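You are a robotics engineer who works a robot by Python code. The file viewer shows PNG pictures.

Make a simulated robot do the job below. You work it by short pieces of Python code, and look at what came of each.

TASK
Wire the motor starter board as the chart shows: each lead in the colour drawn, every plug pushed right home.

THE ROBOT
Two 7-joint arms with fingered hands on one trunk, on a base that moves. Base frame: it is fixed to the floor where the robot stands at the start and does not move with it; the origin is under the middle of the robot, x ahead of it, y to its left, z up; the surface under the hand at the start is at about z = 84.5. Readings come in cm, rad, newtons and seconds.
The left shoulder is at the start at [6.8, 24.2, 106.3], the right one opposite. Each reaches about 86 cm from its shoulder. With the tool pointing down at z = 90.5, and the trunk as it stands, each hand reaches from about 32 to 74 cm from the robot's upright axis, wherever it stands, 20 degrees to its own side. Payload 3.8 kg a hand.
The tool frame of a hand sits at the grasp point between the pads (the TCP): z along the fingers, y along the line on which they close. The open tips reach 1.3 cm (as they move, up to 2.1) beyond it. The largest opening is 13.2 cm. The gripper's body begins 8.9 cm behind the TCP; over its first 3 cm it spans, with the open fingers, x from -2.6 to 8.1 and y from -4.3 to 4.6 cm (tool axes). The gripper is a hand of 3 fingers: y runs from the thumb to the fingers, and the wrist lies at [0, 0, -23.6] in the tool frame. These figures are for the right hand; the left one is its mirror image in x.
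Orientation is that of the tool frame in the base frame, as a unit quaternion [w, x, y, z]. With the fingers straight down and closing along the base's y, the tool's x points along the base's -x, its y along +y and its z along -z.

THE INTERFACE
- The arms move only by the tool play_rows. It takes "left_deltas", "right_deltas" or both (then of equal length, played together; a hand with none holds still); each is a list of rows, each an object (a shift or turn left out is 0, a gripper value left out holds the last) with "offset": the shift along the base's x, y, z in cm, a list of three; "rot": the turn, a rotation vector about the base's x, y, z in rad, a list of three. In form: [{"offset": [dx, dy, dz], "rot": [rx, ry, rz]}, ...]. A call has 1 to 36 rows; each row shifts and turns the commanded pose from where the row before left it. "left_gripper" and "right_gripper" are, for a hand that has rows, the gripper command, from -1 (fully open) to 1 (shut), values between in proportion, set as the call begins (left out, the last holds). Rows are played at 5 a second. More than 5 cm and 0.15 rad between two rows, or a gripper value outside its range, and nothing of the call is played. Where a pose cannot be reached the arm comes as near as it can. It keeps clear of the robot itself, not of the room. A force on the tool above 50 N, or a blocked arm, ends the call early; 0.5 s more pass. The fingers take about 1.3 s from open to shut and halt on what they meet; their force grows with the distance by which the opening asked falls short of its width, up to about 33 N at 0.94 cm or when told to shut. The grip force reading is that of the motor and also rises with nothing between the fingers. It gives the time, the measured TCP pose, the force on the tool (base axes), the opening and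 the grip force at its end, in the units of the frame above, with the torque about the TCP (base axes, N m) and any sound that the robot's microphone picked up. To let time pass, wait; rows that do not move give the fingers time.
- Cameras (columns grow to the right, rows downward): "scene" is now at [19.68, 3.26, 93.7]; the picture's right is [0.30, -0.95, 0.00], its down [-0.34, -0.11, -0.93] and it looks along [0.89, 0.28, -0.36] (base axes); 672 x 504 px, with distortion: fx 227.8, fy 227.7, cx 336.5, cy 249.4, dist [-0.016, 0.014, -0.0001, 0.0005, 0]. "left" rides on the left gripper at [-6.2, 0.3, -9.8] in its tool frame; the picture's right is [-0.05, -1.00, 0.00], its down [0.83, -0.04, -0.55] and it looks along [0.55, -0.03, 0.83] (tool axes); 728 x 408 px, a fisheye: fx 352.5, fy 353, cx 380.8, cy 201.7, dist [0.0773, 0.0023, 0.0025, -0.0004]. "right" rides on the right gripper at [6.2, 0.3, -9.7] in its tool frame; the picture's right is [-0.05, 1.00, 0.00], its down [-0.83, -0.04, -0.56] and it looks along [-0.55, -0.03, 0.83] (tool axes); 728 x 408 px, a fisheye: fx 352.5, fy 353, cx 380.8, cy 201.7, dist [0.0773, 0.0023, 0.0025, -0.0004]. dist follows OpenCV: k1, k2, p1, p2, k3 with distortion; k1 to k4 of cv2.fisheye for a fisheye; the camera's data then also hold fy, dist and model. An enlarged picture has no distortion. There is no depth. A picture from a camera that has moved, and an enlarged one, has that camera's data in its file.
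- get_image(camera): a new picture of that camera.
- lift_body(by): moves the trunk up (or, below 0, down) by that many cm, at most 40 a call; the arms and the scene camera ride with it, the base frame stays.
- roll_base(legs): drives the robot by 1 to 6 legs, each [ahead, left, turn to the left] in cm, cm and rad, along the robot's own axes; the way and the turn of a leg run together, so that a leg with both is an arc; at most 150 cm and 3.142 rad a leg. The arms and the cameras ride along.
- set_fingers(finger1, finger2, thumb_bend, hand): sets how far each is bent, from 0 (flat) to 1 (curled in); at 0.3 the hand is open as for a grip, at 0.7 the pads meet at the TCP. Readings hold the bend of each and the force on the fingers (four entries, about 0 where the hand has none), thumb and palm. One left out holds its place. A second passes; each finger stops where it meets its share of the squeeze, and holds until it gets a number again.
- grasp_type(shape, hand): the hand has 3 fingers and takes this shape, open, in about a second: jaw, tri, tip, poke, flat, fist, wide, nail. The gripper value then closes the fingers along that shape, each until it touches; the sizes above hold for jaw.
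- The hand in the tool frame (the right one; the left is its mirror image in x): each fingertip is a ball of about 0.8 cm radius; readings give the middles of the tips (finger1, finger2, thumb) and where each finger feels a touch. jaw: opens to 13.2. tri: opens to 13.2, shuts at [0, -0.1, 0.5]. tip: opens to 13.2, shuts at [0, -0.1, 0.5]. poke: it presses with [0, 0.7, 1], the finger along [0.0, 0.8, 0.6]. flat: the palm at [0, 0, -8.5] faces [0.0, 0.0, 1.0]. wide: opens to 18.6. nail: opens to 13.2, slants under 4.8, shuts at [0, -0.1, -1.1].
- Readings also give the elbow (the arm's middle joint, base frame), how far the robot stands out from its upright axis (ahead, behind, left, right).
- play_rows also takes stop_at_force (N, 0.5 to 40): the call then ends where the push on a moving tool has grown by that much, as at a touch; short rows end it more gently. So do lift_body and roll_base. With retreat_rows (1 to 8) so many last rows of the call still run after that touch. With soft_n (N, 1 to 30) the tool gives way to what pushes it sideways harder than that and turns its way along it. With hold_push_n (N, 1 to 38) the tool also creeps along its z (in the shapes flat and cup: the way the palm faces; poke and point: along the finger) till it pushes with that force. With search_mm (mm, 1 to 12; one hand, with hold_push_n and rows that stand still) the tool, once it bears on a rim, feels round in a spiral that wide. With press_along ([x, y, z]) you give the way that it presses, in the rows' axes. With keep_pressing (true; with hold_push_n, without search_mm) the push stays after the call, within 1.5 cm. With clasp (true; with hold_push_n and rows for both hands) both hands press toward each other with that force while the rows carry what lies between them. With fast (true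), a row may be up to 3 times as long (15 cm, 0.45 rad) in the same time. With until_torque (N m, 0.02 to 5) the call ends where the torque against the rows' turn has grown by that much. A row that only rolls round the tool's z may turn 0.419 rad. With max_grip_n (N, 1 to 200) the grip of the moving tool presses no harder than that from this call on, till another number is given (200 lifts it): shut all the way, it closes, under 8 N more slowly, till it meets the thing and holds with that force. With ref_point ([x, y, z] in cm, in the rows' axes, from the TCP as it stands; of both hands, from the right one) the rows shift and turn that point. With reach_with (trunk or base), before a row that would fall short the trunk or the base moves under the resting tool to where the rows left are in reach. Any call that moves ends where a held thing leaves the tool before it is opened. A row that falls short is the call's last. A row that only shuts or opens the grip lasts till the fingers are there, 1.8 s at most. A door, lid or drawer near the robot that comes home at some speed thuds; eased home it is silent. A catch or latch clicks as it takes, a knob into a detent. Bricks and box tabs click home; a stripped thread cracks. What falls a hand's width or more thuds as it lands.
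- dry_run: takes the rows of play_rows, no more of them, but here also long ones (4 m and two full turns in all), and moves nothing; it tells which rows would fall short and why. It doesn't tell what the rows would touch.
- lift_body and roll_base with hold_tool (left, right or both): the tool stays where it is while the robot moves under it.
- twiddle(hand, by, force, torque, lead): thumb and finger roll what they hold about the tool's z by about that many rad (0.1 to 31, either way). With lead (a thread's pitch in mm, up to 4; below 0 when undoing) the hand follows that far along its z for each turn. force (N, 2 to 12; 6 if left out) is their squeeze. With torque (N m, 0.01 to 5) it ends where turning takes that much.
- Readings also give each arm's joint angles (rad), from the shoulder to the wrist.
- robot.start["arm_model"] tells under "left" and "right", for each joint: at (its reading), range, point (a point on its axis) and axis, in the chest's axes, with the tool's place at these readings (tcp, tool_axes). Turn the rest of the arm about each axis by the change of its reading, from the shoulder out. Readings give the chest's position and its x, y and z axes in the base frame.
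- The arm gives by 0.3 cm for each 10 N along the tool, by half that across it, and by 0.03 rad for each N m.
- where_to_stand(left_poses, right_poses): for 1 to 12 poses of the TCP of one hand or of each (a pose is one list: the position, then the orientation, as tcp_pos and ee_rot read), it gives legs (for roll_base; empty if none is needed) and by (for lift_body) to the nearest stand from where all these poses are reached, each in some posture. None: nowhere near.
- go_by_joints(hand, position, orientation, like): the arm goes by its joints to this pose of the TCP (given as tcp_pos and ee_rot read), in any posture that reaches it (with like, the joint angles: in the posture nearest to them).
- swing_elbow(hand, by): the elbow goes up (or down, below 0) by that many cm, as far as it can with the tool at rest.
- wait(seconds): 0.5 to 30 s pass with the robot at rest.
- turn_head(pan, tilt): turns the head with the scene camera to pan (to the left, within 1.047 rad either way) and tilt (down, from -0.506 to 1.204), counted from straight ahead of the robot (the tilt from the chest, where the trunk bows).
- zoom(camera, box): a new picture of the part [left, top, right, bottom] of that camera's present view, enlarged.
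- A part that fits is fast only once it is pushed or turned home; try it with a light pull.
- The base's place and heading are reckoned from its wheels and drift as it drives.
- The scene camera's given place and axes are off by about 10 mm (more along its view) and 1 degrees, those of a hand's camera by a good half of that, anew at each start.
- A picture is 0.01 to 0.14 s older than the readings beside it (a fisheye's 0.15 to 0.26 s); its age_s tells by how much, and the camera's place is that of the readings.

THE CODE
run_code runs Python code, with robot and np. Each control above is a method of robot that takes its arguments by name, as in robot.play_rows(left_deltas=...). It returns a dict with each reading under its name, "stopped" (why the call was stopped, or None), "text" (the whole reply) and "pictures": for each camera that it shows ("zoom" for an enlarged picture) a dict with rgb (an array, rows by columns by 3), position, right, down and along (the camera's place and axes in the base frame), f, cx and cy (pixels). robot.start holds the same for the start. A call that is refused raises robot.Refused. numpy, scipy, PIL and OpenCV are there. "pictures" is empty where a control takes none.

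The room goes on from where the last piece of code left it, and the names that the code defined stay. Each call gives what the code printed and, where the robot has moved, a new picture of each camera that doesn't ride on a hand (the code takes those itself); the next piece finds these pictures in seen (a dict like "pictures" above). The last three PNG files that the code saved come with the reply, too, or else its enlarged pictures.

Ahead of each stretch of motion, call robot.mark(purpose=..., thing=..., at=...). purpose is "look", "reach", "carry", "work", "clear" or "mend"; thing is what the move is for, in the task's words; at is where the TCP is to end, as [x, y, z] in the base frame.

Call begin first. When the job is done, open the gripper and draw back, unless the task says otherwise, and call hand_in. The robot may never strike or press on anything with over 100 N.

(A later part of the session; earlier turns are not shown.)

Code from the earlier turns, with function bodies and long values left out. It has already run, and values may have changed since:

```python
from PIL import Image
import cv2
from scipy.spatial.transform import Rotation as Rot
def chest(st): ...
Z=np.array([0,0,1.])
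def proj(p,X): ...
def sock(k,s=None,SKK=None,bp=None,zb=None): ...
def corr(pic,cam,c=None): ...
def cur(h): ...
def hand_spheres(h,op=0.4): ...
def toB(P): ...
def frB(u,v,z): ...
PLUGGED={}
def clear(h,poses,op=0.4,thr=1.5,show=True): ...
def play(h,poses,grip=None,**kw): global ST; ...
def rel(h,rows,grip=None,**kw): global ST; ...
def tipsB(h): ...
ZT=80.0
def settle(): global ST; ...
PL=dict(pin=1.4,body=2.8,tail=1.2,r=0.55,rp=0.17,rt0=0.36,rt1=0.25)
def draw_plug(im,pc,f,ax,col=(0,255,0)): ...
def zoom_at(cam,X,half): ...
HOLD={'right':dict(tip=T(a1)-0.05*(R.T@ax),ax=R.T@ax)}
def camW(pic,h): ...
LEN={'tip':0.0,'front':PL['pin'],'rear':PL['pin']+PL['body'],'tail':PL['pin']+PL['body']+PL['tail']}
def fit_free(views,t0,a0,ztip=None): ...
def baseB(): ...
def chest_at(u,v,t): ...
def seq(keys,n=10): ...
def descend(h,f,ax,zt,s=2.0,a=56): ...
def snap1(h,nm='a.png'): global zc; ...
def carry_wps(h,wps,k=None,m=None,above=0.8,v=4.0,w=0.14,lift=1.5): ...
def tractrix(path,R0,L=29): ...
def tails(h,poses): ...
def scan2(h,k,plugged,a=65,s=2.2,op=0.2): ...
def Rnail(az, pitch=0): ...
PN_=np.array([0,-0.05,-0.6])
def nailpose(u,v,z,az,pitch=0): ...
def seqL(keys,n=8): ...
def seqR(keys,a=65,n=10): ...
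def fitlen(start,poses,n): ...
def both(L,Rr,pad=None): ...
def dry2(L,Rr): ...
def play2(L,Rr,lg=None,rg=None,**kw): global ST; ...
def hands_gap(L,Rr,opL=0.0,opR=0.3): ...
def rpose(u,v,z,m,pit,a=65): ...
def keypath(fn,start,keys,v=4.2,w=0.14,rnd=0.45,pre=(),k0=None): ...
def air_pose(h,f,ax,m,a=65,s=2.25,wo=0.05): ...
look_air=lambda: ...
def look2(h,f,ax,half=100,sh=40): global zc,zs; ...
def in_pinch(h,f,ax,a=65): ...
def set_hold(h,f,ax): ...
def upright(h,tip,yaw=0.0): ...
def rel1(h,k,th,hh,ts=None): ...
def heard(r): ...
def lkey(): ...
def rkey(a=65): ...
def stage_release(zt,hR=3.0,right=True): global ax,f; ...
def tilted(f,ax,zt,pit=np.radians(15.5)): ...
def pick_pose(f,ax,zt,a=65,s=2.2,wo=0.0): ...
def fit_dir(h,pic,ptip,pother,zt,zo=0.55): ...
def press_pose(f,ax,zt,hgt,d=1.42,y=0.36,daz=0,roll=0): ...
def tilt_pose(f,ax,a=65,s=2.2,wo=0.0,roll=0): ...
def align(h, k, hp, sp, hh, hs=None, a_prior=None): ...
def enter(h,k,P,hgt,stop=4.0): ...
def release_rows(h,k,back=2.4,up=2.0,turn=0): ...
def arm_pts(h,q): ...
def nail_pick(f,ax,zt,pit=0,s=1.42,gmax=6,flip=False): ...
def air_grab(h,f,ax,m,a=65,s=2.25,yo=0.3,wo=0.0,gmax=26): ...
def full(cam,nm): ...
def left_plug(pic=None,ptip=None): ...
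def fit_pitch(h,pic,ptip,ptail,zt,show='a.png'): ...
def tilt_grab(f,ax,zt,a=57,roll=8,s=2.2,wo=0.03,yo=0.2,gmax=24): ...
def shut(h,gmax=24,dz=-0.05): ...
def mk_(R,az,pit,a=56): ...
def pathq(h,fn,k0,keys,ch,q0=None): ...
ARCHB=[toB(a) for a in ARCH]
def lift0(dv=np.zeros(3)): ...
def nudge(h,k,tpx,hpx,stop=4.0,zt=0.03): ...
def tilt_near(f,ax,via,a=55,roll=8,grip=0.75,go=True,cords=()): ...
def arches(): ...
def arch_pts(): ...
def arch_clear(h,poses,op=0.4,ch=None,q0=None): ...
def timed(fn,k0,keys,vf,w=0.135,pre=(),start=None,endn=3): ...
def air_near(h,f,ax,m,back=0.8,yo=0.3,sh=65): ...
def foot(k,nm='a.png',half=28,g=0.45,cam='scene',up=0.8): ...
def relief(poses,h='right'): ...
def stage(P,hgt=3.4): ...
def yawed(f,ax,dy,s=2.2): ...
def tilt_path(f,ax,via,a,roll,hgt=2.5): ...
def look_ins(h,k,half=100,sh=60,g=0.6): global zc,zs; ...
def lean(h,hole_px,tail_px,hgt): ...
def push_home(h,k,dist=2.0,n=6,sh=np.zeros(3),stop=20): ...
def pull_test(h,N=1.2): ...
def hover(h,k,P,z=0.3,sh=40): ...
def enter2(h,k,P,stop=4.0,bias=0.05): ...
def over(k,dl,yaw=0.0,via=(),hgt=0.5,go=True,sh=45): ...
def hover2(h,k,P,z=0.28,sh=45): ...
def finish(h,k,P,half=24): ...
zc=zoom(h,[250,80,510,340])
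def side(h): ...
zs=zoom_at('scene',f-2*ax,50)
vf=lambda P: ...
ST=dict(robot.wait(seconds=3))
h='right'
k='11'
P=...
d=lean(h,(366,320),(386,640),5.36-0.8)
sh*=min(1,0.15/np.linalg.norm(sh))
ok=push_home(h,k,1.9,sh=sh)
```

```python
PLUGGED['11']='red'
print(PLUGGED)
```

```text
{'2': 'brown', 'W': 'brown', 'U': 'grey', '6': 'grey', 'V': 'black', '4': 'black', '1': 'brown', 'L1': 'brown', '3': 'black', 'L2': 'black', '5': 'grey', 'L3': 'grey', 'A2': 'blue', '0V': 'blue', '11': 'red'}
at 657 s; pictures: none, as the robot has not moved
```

```python
print(ARCHB)
for c,nm in (('scene','a.png'),('right','b.png'),('left','c.png')):
    Image.fromarray(robot.get_image(camera=c)['pictures'][c]['rgb']).save(nm)
print(baseB(), toB(cur('left')[0]), toB(cur('right')[0]))
```

```text
[array([[ 49. ,   0. ,  88.8],
       [ 49. ,   0.7,  91. ],
       [ 51. ,  -3. ,  96. ],
       [ 54. ,  -7. ,  99. ],
       [ 56. , -10. ,  97. ],
       [ 57. , -11.5,  89. ]]), array([[ 53. ,   0. ,  88.8],
       [ 53. ,   0.5,  95. ],
       [ 53. ,  -5. ,  99.5],
       [ 53. , -11. ,  96. ],
       [ 53. , -11.5,  89. ]]), array([[ 57. ,  13. ,  88.5],
       [ 57. ,  13. ,  93. ],
       [ 57. ,  16.5,  98. ],
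       [ 57. ,  21.5, 100. ],
       [ 57. ,  26.5,  98. ],
       [ 57. ,  29.5,  93. ],
       [ 57. ,  29.5,  88.5]]), array([[ 53. ,  13. ,  88.5],
       [ 53. ,  13. ,  93. ],
       [ 53. ,  16.5,  98. ],
       [ 53. ,  21.5, 100. ],
       [ 53. ,  26.5,  98. ],
       [ 53. ,  29.5,  93. ],
       [ 53. ,  29.5,  88.5]]), array([[ 49. ,  13. ,  88.5],
       [ 49. ,  13. ,  93. ],
       [ 49. ,  16.5,  98. ],
       [ 49. ,  21.5, 100.5],
       [ 49. ,  26.5,  98. ],
       [ 49. ,  29.5,  93. ],
       [ 49. ,  29.5,  88.5]]), array([[ 45. ,  13. ,  88.5],
       [ 45. ,  13. ,  93. ],
       [ 44. ,  16.5,  98. ],
       [ 42.7,  21.5, 100. ],
       [ 41.4,  26.5,  98. ],
       [ 40.5,  29.5,  93. ],
       [ 40.5,  29.5,  88.5]])]
[-9.59 10.7   0.09] [[ 40.83  19.14 117.78]] [[36.05 15.34 87.18]]
at 657 s; pictures: a.png, b.png, c.png
```

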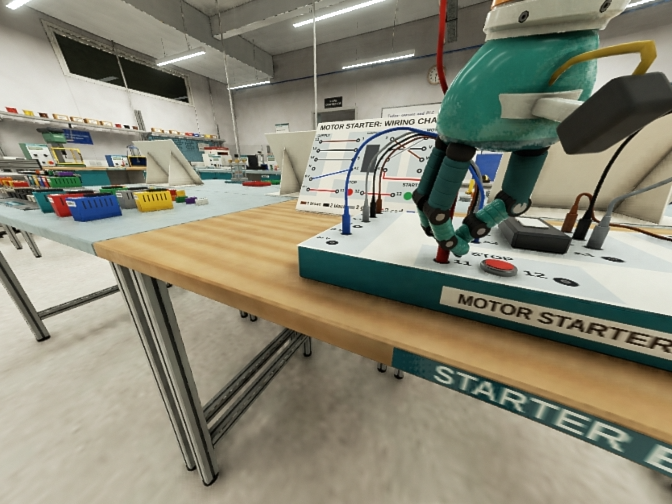

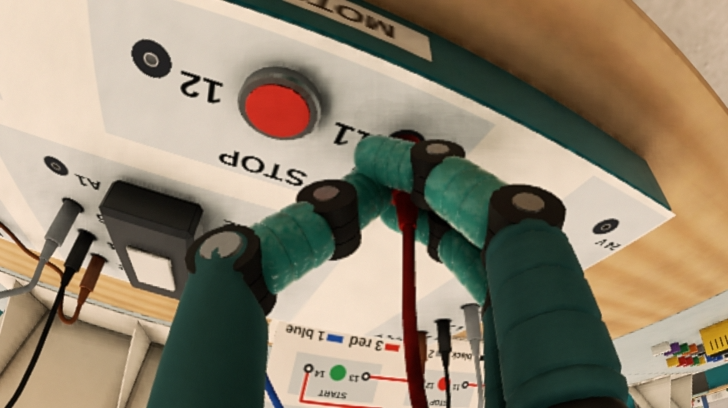

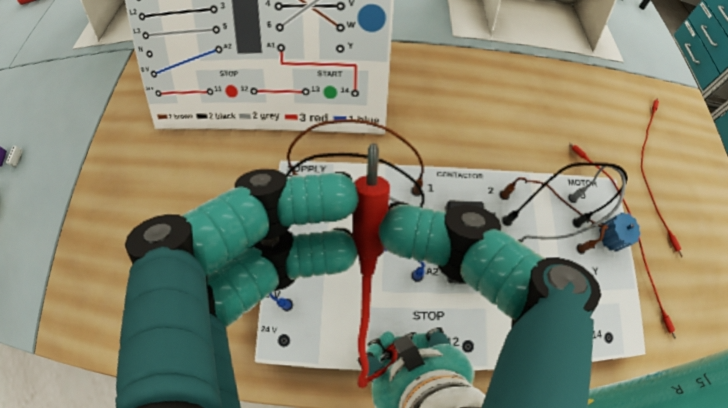

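```python
h='right'; print(rkey(),lkey(),ST['right_ft_force'],ST['right_fingertips'])
m=rkey()[3]
pre=release_rows('right','11')
R1=[rpose(30.5,17,92,m,88),rpose(28,21,99,m-18,76)]
k0=lkey()
keysL=[(38.5,22,114.5,8,50),(37,29,110.5,30,34),(36,36.5,102,58,10),(35.4,40.2,92,84,-12),(35.3,41,85.5,92,-24),(35.3,41.1,82.4,92,-28)]
L=keypath(nailpose,cur('left'),keysL,k0=k0,v=3.2,w=0.12)
print(len(L))
print(pathq('left',nailpose,k0,keysL,chest(ST)))
Rr=relief([cur(h)]+pre+fitlen(pre[-1],R1,len(L)-5))
hands_gap(L,Rr); clear('right',Rr,0.3); clear('left',L,0.0); arch_clear('right',Rr); arch_clear('left',L); dry2(L,Rr)
for P in L[::2]: 
    c=P[0]+P[1]@PN_; print(np.round(toB(c)[0],1), round(np.linalg.norm(c+1.5*P[1][:,0]*1.6-(sock('11')+4*Z)),1))
```

```text
[ 36.67  15.65  86.96 179.66  82.49] [ 40.34  19.09 118.12   0.05  55.76] [1.6, 0.0, -3.6] [[1.22, 0.04, 0.18], [-1.19, 0.68, 0.53], [-0.04, -0.17, 0.17]]
plug in tool [-0.41  1.06  0.33]
21
([(0.0, 0.32), (0.0, 0.18), (0.0, 0.27), (0.0, 0.6), (0.0, 0.62), (0.0, 0.65)], array([ 1.74,  1.59, -1.51,  1.86, -1.01,  0.99,  0.38]))
hands gap (4.8, 'palm', 'wrist', 2)
clear {'board': (1.07, 'f1', 1), 'stop': (1.09, 'thumb', 0), 'plug11': (-0.41, 'f2', 0)}
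clear {'table': (0.17, 'f1', 20)}
right arch hand (7.0, 'thumb', 0, 'arch5') arm (13.2, 0, 'arch5')
left arch hand (8.3, 'thumb', 12, 'arch5') arm (19.5, 20, 'arch5')
every row is in reach
[ 39.7  20.  116.9] 26.8
[ 38.2  23.5 113.6] 24.3
[ 37.5  26.9 111.7] 23.7
[ 36.9  29.9 109.3] 23.1
[ 36.5  32.7 106.3] 22.4
[ 36.2  35.2 103.2] 22.0
[35.9 37.2 99.7] 21.6
[35.6 38.8 95.9] 21.4
[35.4 40.1 91.7] 21.6
[35.3 40.9 86.1] 22.3
[35.3 41.1 82.4] 23.0
at 657 s; pictures: scene
```

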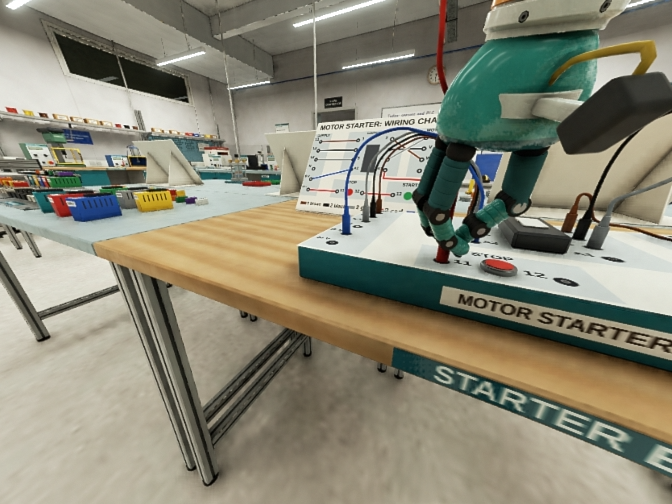

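```python
robot.mark(purpose='clear',thing='plug in socket 11',at=Rr[-1][0].tolist())
n0=7
# left waits for the first rows, while the right opens
Lq=[cur('left')]*2+L; Rq=relief([cur(h)]+pre+fitlen(pre[-1],R1,len(Lq)-5))
hands_gap(Lq,Rq)
r=play2(Lq,Rq,rg=0.73)
robot.mark(purpose='carry',thing='free plug of the red lead',at=nailpose(35.3,41.2,81.6,92,-30)[0].tolist())
settle()
Image.fromarray(robot.get_image(camera='left')['pictures']['left']['rgb']).save('c.png')
foot('11','b.png',30)
print(ST['left_ft_force'])
```

```text
hands gap (3.6, 'palm', 'wrist', 4)
stopped: None t 663.8
  left err [ 0.08 -0.05 -0.18] w 0.58 fF [2.8, 2.5, 0.0, 0.0, 4.9, 0.0] q [ 1.7   1.58 -1.46  1.86 -1.02  1.    0.39]
  right err [-0.07 -0.18 -0.  ] w 1.85 fF [0.0, 0.0, 0.0, 0.0, 0.0, 0.1] q [ 2.64  0.59 -1.57  1.84  2.   -1.41  0.05]
[0.0, 0.6, -0.3]
at 664 s; pictures: scene, c.png, b.png
```

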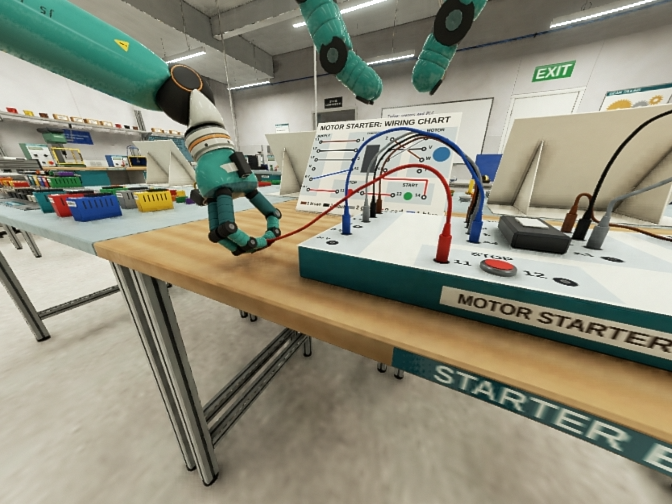

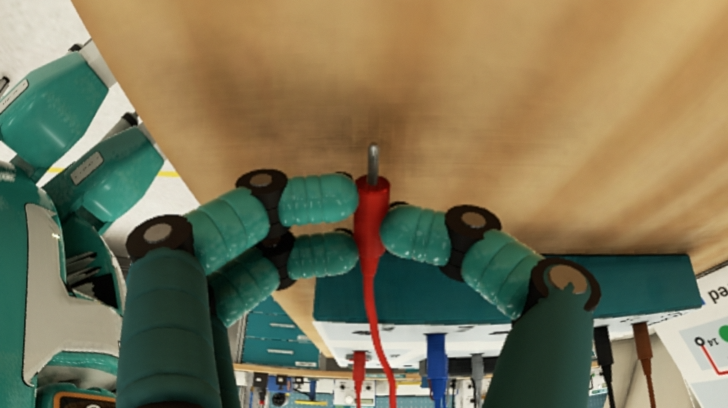

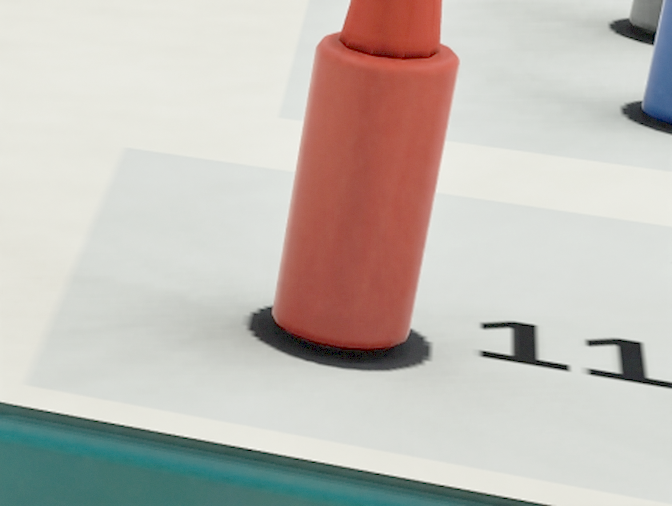

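```python
f,ax=stage(nailpose(35.3,41.2,81.6,92,-30))
look2('left',f,ax,110,40)
print(proj(camW(zc,'left'),[f+1.38*ax,f,f-PL['body']*ax,f-(PL['body']+PL['tail'])*ax])); print(LEN,PL)
```

```text
stopped: None t 665.2 err [-0.13 -0.1   0.15] 0.005 F [-0.6, 0.5, -0.1] w 0.59 q [ 1.67  1.59 -1.46  1.84 -0.97  0.98  0.33] elbow [ 11.35  63.82 111.51]
stopped: None t 666.3 posB [35.1  40.83 81.23] F [-1.0, 0.1, -0.1] w 1.71 ff 0.0 fF [0.1, 0.1, 0.0, 0.0, 0.0, 0.1]
stopped: None t 667.4 posB [35.09 42.67 84.04] F [0.1, -0.1, -0.2] w 1.78 ff 0.2 fF [0.0, 0.0, 0.0, 0.1, 0.0, 0.0]
hand px tip,rear,tail [381.13 203.17 371.79 486.25 369.58 553.06]
[[381.16 188.96]
 [377.71 293.38]
 [371.79 472.79]
 [369.58 539.79]]
{'tip': 0.0, 'front': 1.38, 'rear': 4.16, 'tail': 5.36} {'pin': 1.38, 'body': 2.78, 'tail': 1.2, 'r': 0.55, 'rp': 0.17, 'rt0': 0.36, 'rt1': 0.25}
at 668 s; pictures: scene, a.png, b.png
```

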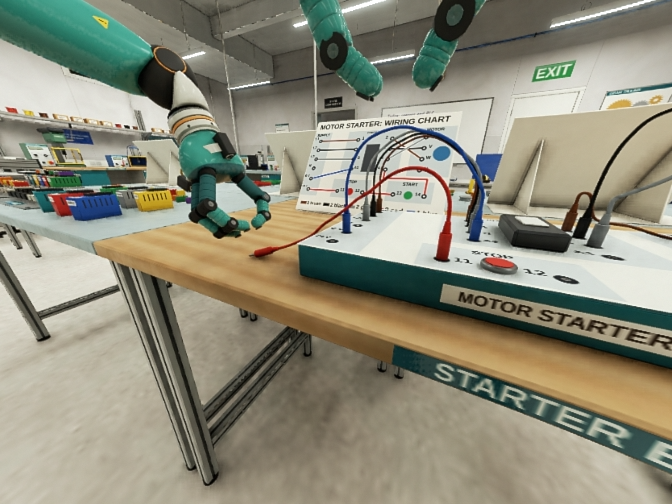

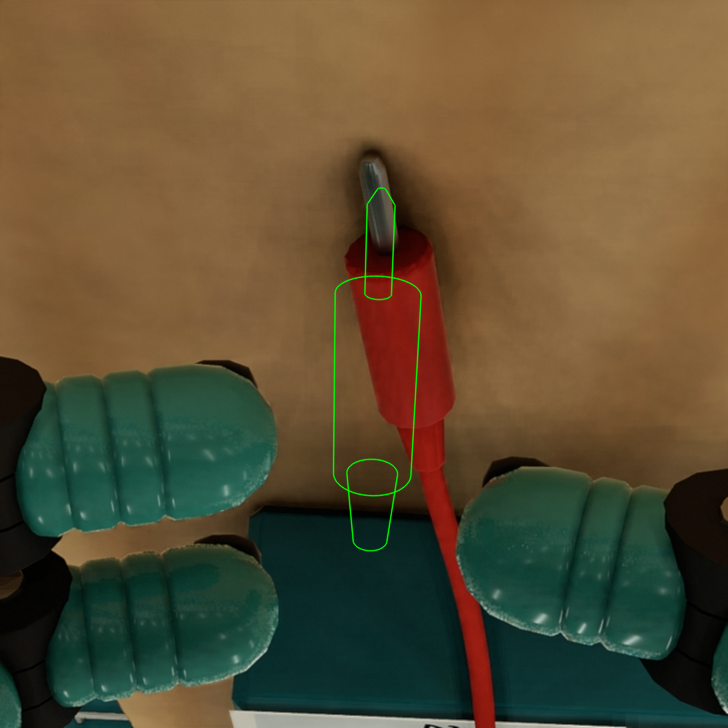

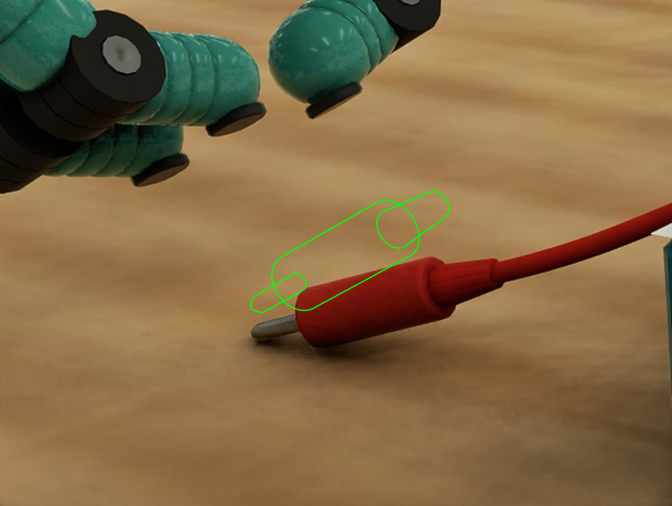

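```python
f,ax=fit_free([(camW(zc,'left'),{'tip':(371,153),'front':(388,252),'tail':(428,462)},.03),(corr(zs,'scene'),{'tip':(251,333),'rear':(436,288),'tail':(497,273)},.04)],f+1.38*ax,ax,ztip=ZT+0.14)
Image.fromarray(draw_plug(zc['rgb'].copy(),camW(zc,'left'),f,ax)).save('a.png');Image.fromarray(draw_plug(zs['rgb'].copy(),corr(zs,'scene'),f,ax)).save('b.png')
print(toB(f-2.28*ax), rkey(), lkey())
```

```text
tip [34.94 43.72 80.14] az 103.6 pitch 18.3 res [ 0.   0.   1.8  0.3 -0.7  0.4 -0.4  0.2  0.8  0.5 -0.2 -1.8  0.1 -0. ]
[[35.76 40.34 81.28]] [ 27.92  20.84  98.99 161.73  75.76] [ 35.13  42.97  84.55  92.12 -30.19]
at 668 s; pictures: a.png, b.png
```

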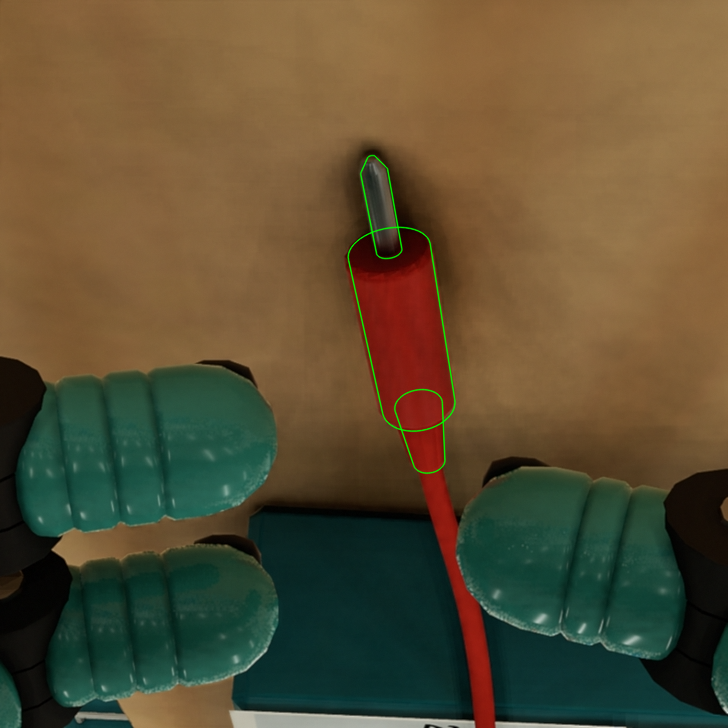

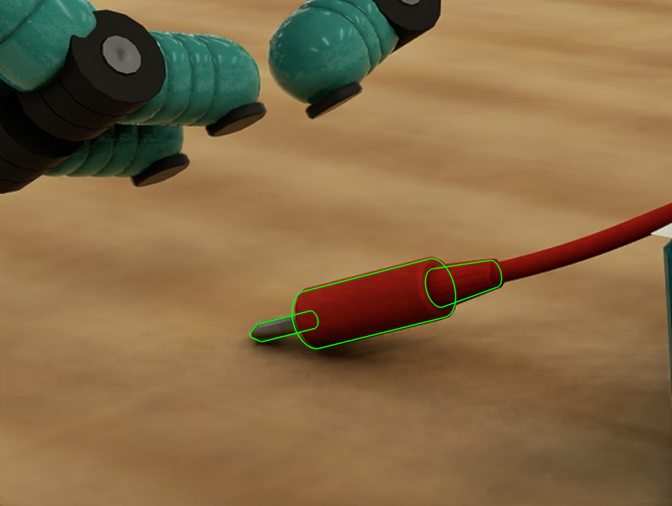

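```python
Rr,Pk=tilt_path(*yawed(f,ax,-4),[(29.5,32,97,128,46)],58,7)
k0=lkey(); keysL=[(35.3,47,90,88,-26),(37,57,101,62,-6)]
L=keypath(nailpose,cur('left'),keysL,k0=k0,v=4.0,w=0.14)
print(len(L),len(Rr))
L2,R2=both(L,Rr,pad='left')
hands_gap(L2,R2,0.7,0.4); clear('right',R2+[Pk],0.4); arch_clear('right',R2+[Pk]); dry2(L2,R2)
print(pathq('right',rpose,rkey(),[(29.5,32,97,128,46),(35.7,40.3,81.3,99.6,11.3),(35,37,92,130,50),(36,29.5,89,180,90),(36,29.5,86.7,180,90)],chest(ST)))
scan2('right','24V',[])
```

```text
8 13
hands gap (14.8, 'thumb', 'cam', 10)
clear {'table': (0.49, 'f2', 13), 'board': (0.67, 'thumb', 13)}
right arch hand (-3.0, 'wrist', 13, 'arch5') arm (-3.0, 13, 'arch5')
every row is in reach
([(0.0, 0.52), (0.0, 0.76), (0.0, 0.57), (0.0, 0.39), (0.0, 0.42)], array([ 2.54,  0.26, -1.83,  1.6 ,  1.61, -1.16, -0.14]))
r 24V  0.2 -0.6 -1.0 -0.4 -0.4  0.3  1.0  1.6  2.0  2.4  2.8  3.0  3.0  2.8  2.4  1.9  1.2  0.7  0.5  0.6  1.1  1.7  1.9  1.2
at 668 s; pictures: scene
```

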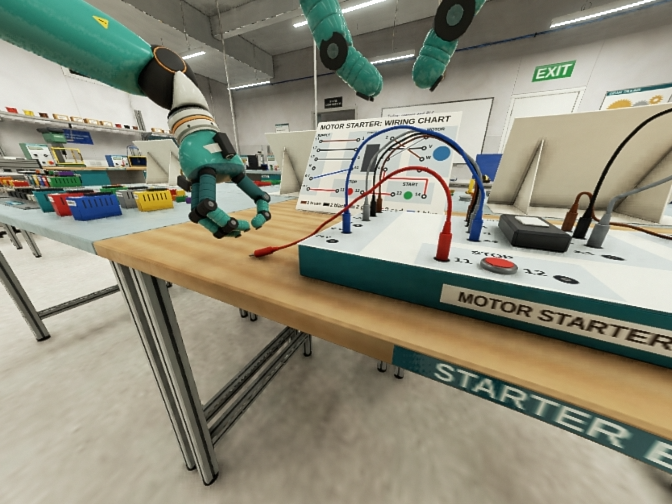

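```python
S=zoom_at('scene',frB(42,22,93),130); pc=corr(S,'scene'); im=S['rgb'].copy(); D=arch_pts()[200:240]
for p_ in proj(pc,D): cv2.circle(im,tuple(np.int32(p_)),2,(0,255,0),-1)
Image.fromarray(im).save('a.png')
Rr_=robot.get_image(camera='right')['pictures']['right']; pc=camW(Rr_,'right'); im=Rr_['rgb'].copy()
for p_ in proj(pc,D): cv2.circle(im,tuple(np.int32(p_)),2,(0,255,0),-1)
Image.fromarray(im).save('b.png')
for dy in (-4,-10,-16):
  for roll in (7,0,-7):
    for a in (58,50):
        P=tilt_pose(*yawed(f,ax,dy),a,2.28,0.08,roll); C,r_,nm=hand_spheres('right',0.3); X=P[0]+C@P[1].T
        d=np.linalg.norm(X[:,None]-D[None],axis=2)-r_[:,None]; o=clear('right',[P],0.3,show=False)
        print(dy,roll,a,'wrist',np.round(toB(P[0]-23.6*P[1][:,2])[0],1),'arch',round(d.min(),1),nm[d.min(1).argmin()],o['table'],o['board'])
```

```text
-4 7 58 wrist [ 39.5  25.8 100. ] arch -3.0 wrist (0.42, 'f2', 0) (0.57, 'thumb', 0)
-4 7 50 wrist [ 39.4  28.5 101.8] arch -0.7 wrist (0.39, 'f2', 0) (1.48, 'thumb', 0)
-4 0 58 wrist [ 38.   25.5 100. ] arch -1.6 wrist (0.33, 'thumb', 0) (0.2, 'thumb', 0)
-4 0 50 wrist [ 37.5  28.2 101.9] arch 0.3 wrist (0.37, 'thumb', 0) (1.07, 'thumb', 0)
-4 -7 58 wrist [36.4 25.2 99.9] arch -0.1 wrist (0.13, 'thumb', 0) (-0.06, 'thumb', 0)
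-4 -7 50 wrist [ 35.6  27.9 101.8] arch 1.4 wrist (0.17, 'thumb', 0) (0.71, 'thumb', 0)
-10 7 58 wrist [ 38.   25.4 100. ] arch -1.6 wrist (0.42, 'f2', 0) (0.95, 'thumb', 0)
-10 7 50 wrist [ 38.1  28.2 101.8] arch -0.2 wrist (0.39, 'f2', 0) (1.8, 'thumb', 0)
-10 0 58 wrist [ 36.4  25.4 100. ] arch -0.1 wrist (0.33, 'thumb', 0) (0.72, 'thumb', 0)
-10 0 50 wrist [ 36.2  28.1 101.9] arch 1.1 wrist (0.37, 'thumb', 0) (1.51, 'thumb', 0)
-10 -7 58 wrist [34.8 25.2 99.9] arch 1.2 wrist (0.13, 'thumb', 0) (0.59, 'thumb', 0)
-10 -7 50 wrist [ 34.3  27.9 101.8] arch 2.3 wrist (0.17, 'thumb', 0) (1.29, 'thumb', 0)
-16 7 58 wrist [ 36.4  25.3 100. ] arch -0.1 wrist (0.42, 'f2', 0) (1.49, 'thumb', 0)
-16 7 50 wrist [ 36.9  28.  101.8] arch 0.6 wrist (0.39, 'f2', 0) (2.23, 'thumb', 0)
-16 0 58 wrist [ 34.8  25.4 100. ] arch 1.2 wrist (0.33, 'thumb', 0) (1.37, 'thumb', 0)
-16 0 50 wrist [ 34.9  28.1 101.9] arch 1.9 wrist (0.37, 'thumb', 0) (2.06, 'thumb', 0)
-16 -7 58 wrist [33.2 25.4 99.9] arch 2.4 wrist (0.13, 'thumb', 0) (1.13, 'thumb', 0)
-16 -7 50 wrist [ 33.   28.2 101.8] arch 3.2 wrist (0.17, 'thumb', 0) (1.93, 'thumb', 0)
at 668 s; pictures: a.png, b.png
```

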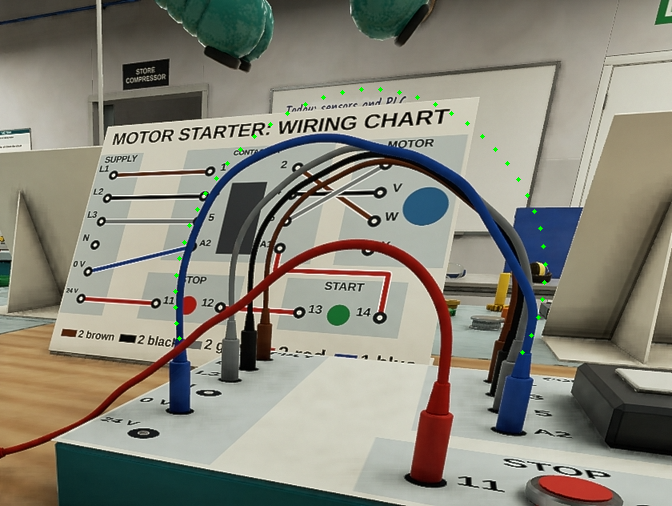

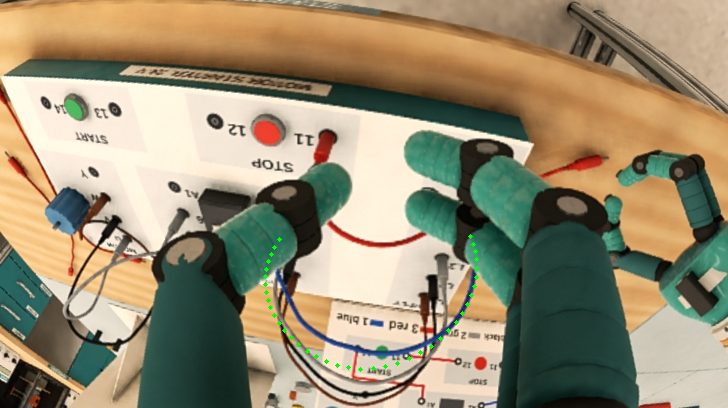

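```python
ARCHB[5]=np.array([(45,13,88.5),(45,13.2,92),(44,17,96),(42.5,22.5,97.7),(41.2,27,96.3),(40.5,29.4,92.5),(40.5,29.5,88.5)])
Rr,Pk=tilt_path(*yawed(f,ax,-7),[(29.5,32,97,128,46)],56,5)
L2,R2=both(L,Rr,pad='left')
hands_gap(L2,R2,0.7,0.4); clear('right',R2+[Pk],0.4); arch_clear('right',R2+[Pk])
if dry2(L2,R2):
    robot.mark(purpose='reach',thing='free plug of the red lead',at=Pk[0].tolist())
    play2(L2,R2,lg=0.7,rg=0.73); settle(); look2('right',f,ax,100,40)
```

```text
hands gap (14.6, 'thumb', 'cam', 10)
clear {'table': (0.51, 'thumb', 13), 'board': (0.95, 'thumb', 13)}
right arch hand (-0.8, 'wrist', 13, 'arch5') arm (-0.7, 13, 'arch5')
every row is in reach
stopped: None t 670.9
  left err [ 0.13 -0.11  0.14] w 1.82 fF [0.0, 0.0, 0.0, 0.1, 0.0, 0.1] q [ 2.06  1.61 -1.31  1.45 -1.23  1.8  -0.21]
  right err [-0.05  0.27  0.06] w 1.85 fF [0.0, 0.0, 0.0, 0.0, 0.0, 0.1] q [ 2.18  0.32 -1.67  1.26  2.13 -0.66  0.68]
at 671 s; pictures: scene, a.png, b.png
```

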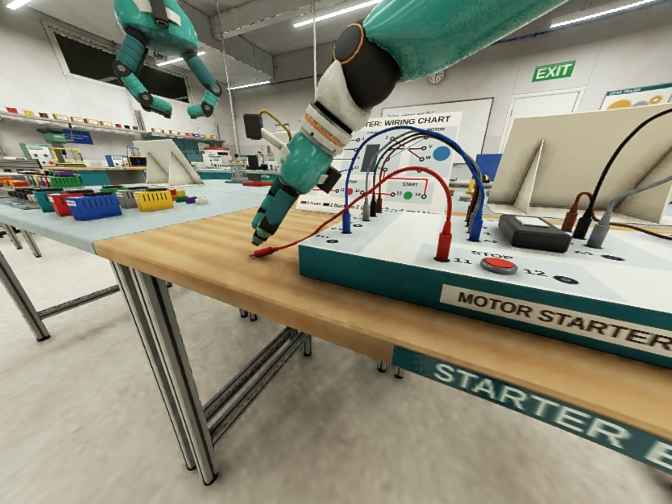

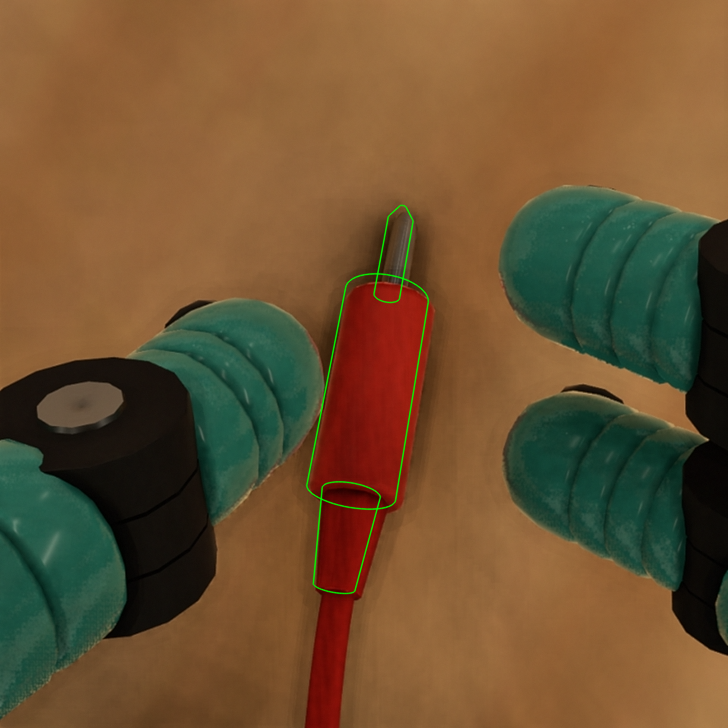

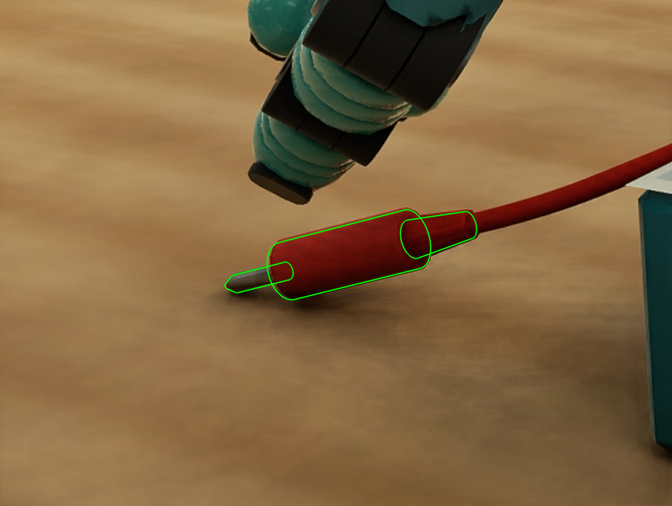

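```python
f,ax=fit_free([(camW(zc,'right'),{'tip':(404,211),'rear':(356,500),'tail':(338,592)},.03),(corr(zs,'scene'),{'tip':(225,286),'rear':(414,237),'tail':(472,222)},.04)],f+1.38*ax,ax,ztip=ZT+0.14)
tilt_grab(*yawed(f,ax,-6),ZT,a=56,roll=5,s=2.28,yo=0.15,wo=0.08)
settle(); look2('right',f,ax,100,40)
```

```text
tip [34.96 43.68 80.15] az 104.4 pitch 18.2 res [ 0.  -0.7 -0.5 -0.5 -1.3  0.5 -0.2  1.8 -0.6  0.8 -0.   0.   0.2  0.2]
shift [ 0.03 -0.51 -2.64]
stopped: None t 673.0 err [-0.04 -0.1   0.07] 0.004 F [-1.8, 0.7, 3.9] w 1.9 q [ 2.1   0.31 -1.66  1.24  2.12 -0.65  0.61] elbow [ 31.97  -2.87 109.62]
[2.69 1.25 1.22] [0.0, 0.1, 0.1, 0.1, 3.6, 0.0]
front in pinch (p,n,w) [2.42 0.21 0.1 ] axis [ 1. -0. -0.]
hand px tip,rear,tail [423.57 194.8  334.07 508.02 303.47 615.1 ]
at 674 s; pictures: scene, a.png, b.png
```

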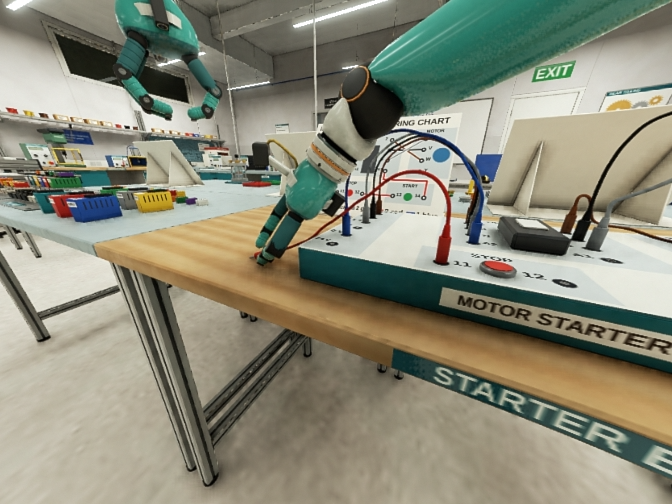

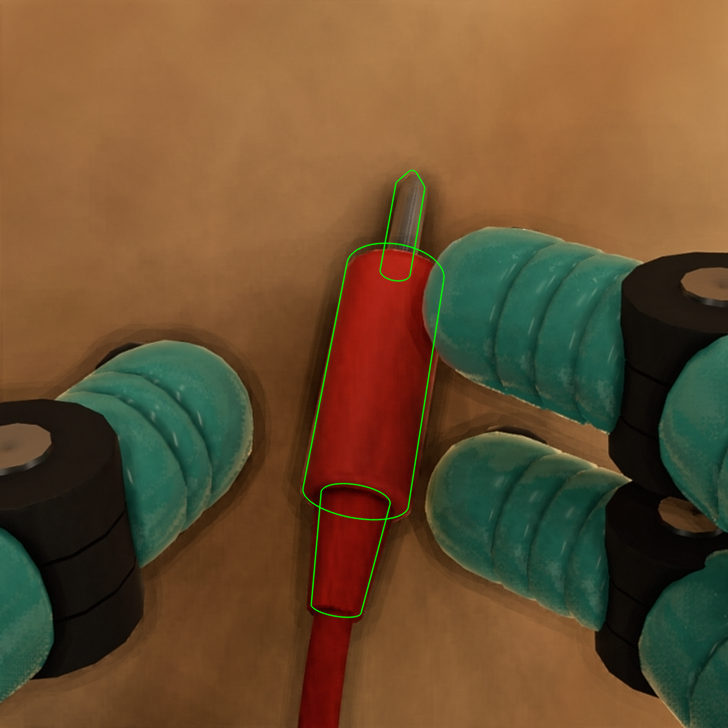

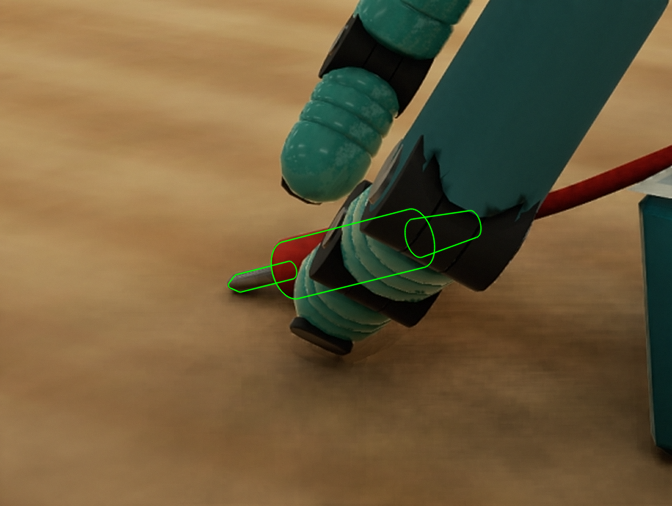

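```python
h='right'
rel(h,[0.12*Z],grip=1.0,max_grip_n=24); settle(); T=np.array(ST[h+'_fingertips']); print(T.tolist(),'span',round(np.linalg.norm(T[1]-T[2]),2),ST[h+'_finger forces'],tipsB(h)[:,2]-ZT)
look2('right',f,ax,100,40)
```

```text
stopped: None t 674.2 posB [35.38 40.21 81.94] F [0.2, -0.1, 1.1] w 0.54 ff 0.0 fF [0.0, 0.8, 0.1, 0.0, 0.8, 0.0]
[[1.21, 0.3, 0.15], [-1.16, 1.28, 0.56], [0.02, -0.78, 0.35]] span 2.38 [0.1, 11.1, 0.0, 0.1, 12.0, 0.0] [2.52 1.06 1.44]
at 675 s; pictures: scene, a.png, b.png
```

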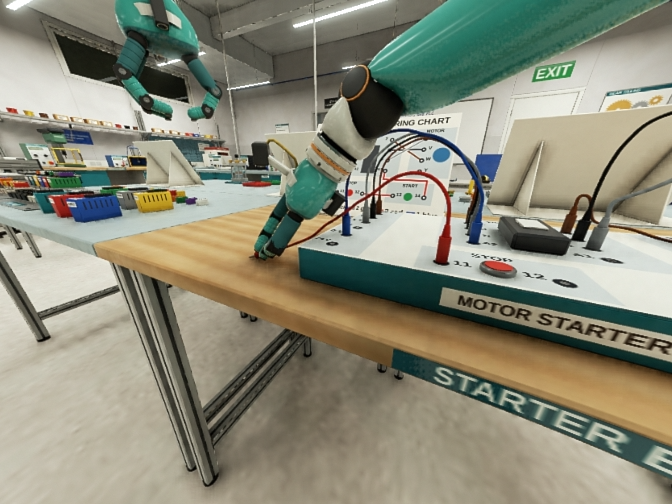

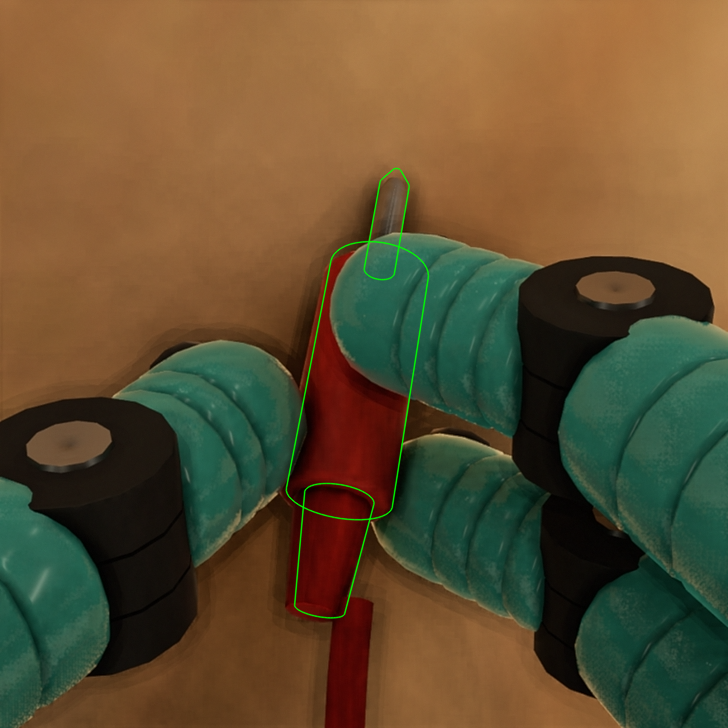

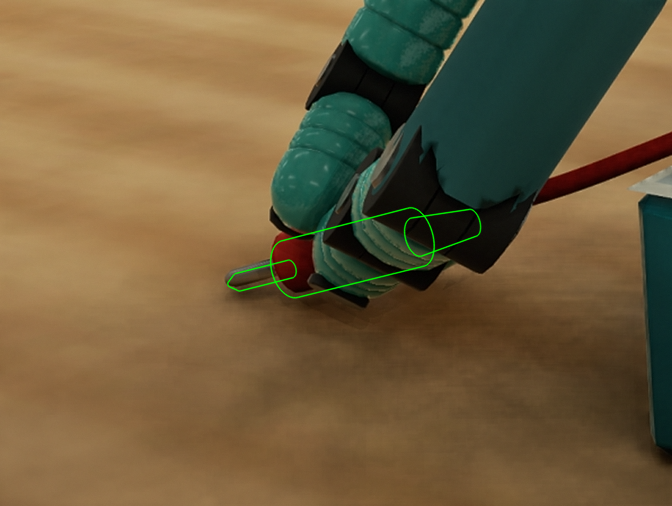

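```python
look2('right',f,ax,100,40)
Image.fromarray((255*(zc['rgb']/255.)**0.6).astype(np.uint8)).save('a.png')
Image.fromarray((255*(zs['rgb']/255.)**0.6).astype(np.uint8)).save('b.png')
```

```text
at 675 s; pictures: a.png, b.png
```

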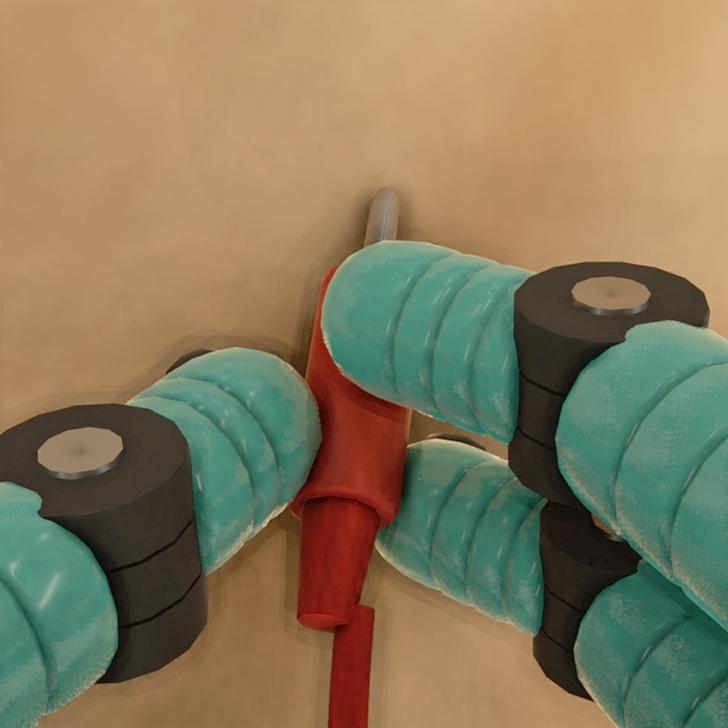

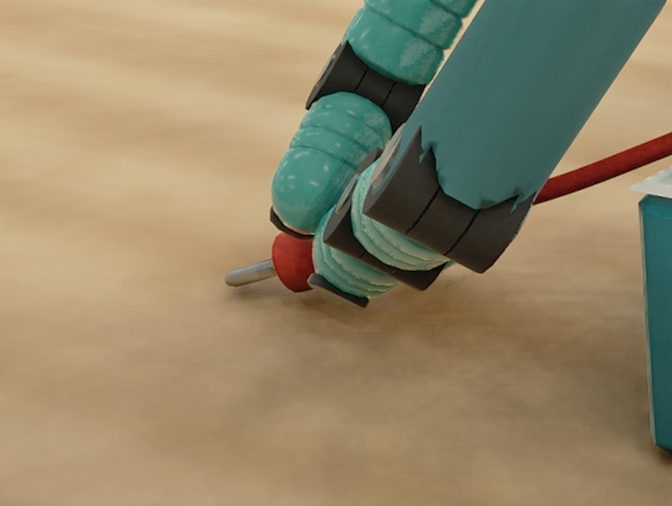

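```python
f,ax=fit_free([(camW(zc,'right'),{'tip':(387,187),'rear':(343,508),'tail':(323,620)},.03),(corr(zs,'scene'),{'tip':(225,279),'front':(292,262)},.04)],f+1.38*ax,ax)
set_hold('right',f,ax); side('right')
poses=carry_wps('right',[(34.5,39.2,87,108,26),(33.5,35.5,91,135,55),(34.8,31,91,170,82)],'24V',180,above=0.6,v=3.0,w=0.13,lift=1.0)
arch_clear('right',poses,-0.3); hands_gap([cur('left')]*len(poses),poses,0.7,0)
for P in poses[::2]: t=P[0]+P[1]@HOLD['right']['tip']; a=P[1]@HOLD['right']['ax']; print(np.round(toB(t)[0],1),round(np.linalg.norm(t-5.36*a-(sock('11')+4*Z)),1))
```

```text
tip [34.88 43.51 80.29] az 105.8 pitch 20.8 res [-0.  -0.3 -2.7 -0.8 -0.1  0.6  0.3  3.3  0.8 -0.  -0.3]
front in pinch (p,n,w) [ 2.15 -0.16  0.62] axis [ 0.99 -0.12  0.1 ]
tips dist,s [(1.37, 1.5), (1.36, 2.19), (1.09, 2.09)] tool ax [0.5  0.15 0.85]
offset toward pocket 0.29
17 rows
clear {}
every row is in reach
right arch hand (-0.3, 'wrist', 0, 'arch5') arm (0.5, 0, 'arch5')
hands gap (14.7, 'f2', 'cam', 4)
[34.7 43.4 81.8] 22.6
[33.5 42.1 85.9] 21.2
[32.8 40.3 86.8] 20.2
[32.3 38.4 87.6] 19.4
[32.3 36.5 87.9] 18.6
[32.8 34.5 87.8] 17.5
[33.4 32.6 87.6] 16.2
[34.7 30.7 86.7] 14.6
[36.  29.5 85.1] 13.1
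at 675 s; pictures: scene
```

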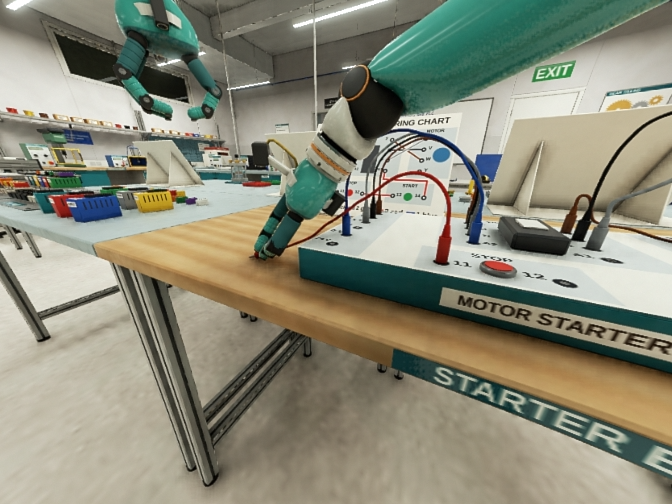

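```python
robot.mark(purpose='carry',thing='plug to socket 24V',at=poses[-1][0].tolist())
play('right',poses); settle(); print(ST['right_finger forces']); look_ins('right','24V',100,45)
```

```text
stopped: None t 678.8 err [-0.04 -0.02  0.06] 0.008 F [0.5, 0.3, -0.8] w 0.23 q [ 2.66  0.22 -1.9   1.64  1.6  -1.13  0.18] elbow [ 25.33   3.16 125.03]
[0.1, 7.7, 0.0, 0.1, 7.9, 0.0]
tip,front,rear,tail px [[370.0, 254.0], [357.0, 351.0], [325.0, 577.0], [310.0, 689.0]] socket px [377. 213.]
tip,front,rear,tail px [[341.0, 322.0], [341.0, 244.0], [341.0, 79.0], [341.0, 4.0]] socket px [342. 357.]
at 679 s; pictures: scene, a.png, b.png
```

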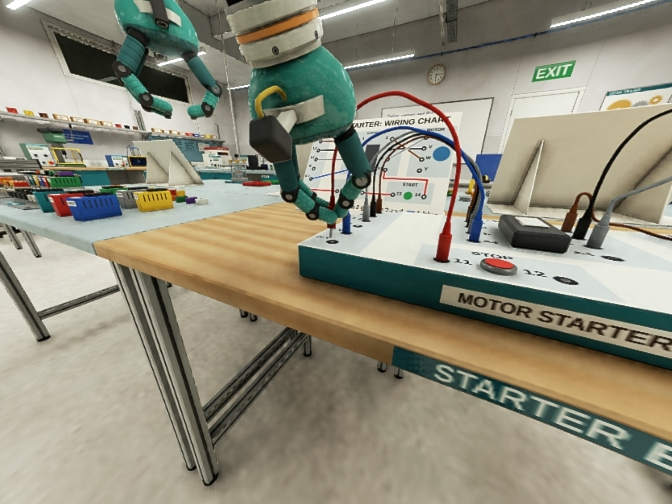

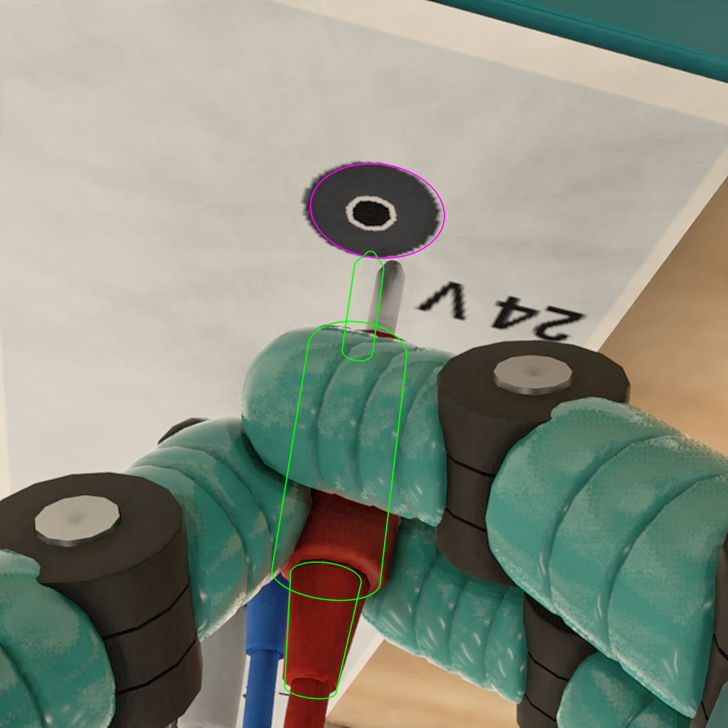

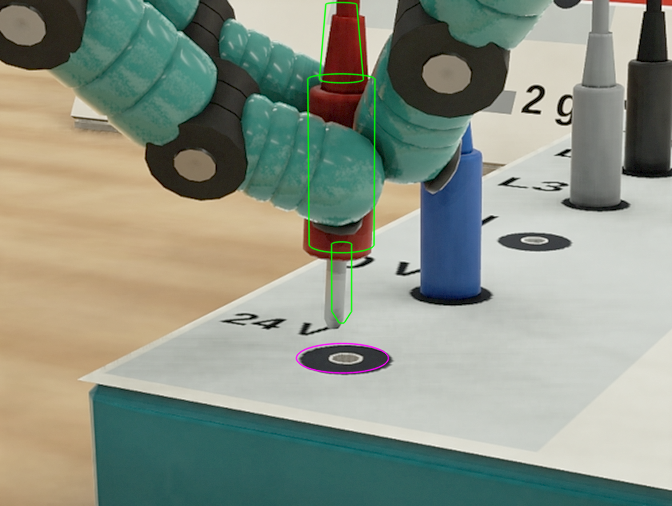

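```python
P,hg=align('right','24V',{'tip':(393,260),'rear':(333,570),'tail':(309,688)},{'tip':(333,329),'front':(337,249),'rear':(342,88),'tail':(346,10)},(371,213),(345,358)); print(hg); side('right'); print(ST['right_fingertips'])
print(P[0]-cur('right')[0], Rot.from_matrix(P[1]@cur('right')[1].T).as_rotvec())
```

```text
hole-tip [-0.14 -0.34 -0.49] axis [-0.02  0.04 -1.  ] tilt 2.6 res [-0.8 -0.3 -0.4  0.8  0.3 -1.2 -0.7 -1.2 -0.6  0.1  0.1 -0.3 -0.1  0.8]
0.4908678506572386
offset toward pocket 0.11
[[1.24, 0.29, 0.19], [-1.2, 1.2, 0.5], [0.03, -0.91, 0.35]]
[-0.14 -0.22 -0.48] [-0.04 -0.03 -0.  ]
at 679 s; pictures: none, as the robot has not moved
```

```python
robot.mark(purpose='work',thing='plug into socket 24V',at=(P[0]-1.38*Z).tolist())
hover('right','24V',P,z=0.25,sh=45)
```

```text
stopped: None t 679.9 err [ 0.07 -0.02 -0.03] 0.006 F [0.3, -0.1, -0.2] w 0.23 q [ 2.66  0.2  -1.9   1.63  1.61 -1.16  0.17] elbow [ 24.82   3.64 124.58]
tip,front,rear,tail px [[387.0, 259.0], [369.0, 355.0], [327.0, 574.0], [307.0, 682.0]] socket px [398. 239.]
tip,front,rear,tail px [[341.0, 324.0], [342.0, 248.0], [343.0, 86.0], [343.0, 12.0]] socket px [335. 338.]
at 680 s; pictures: scene, a.png, b.png
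```

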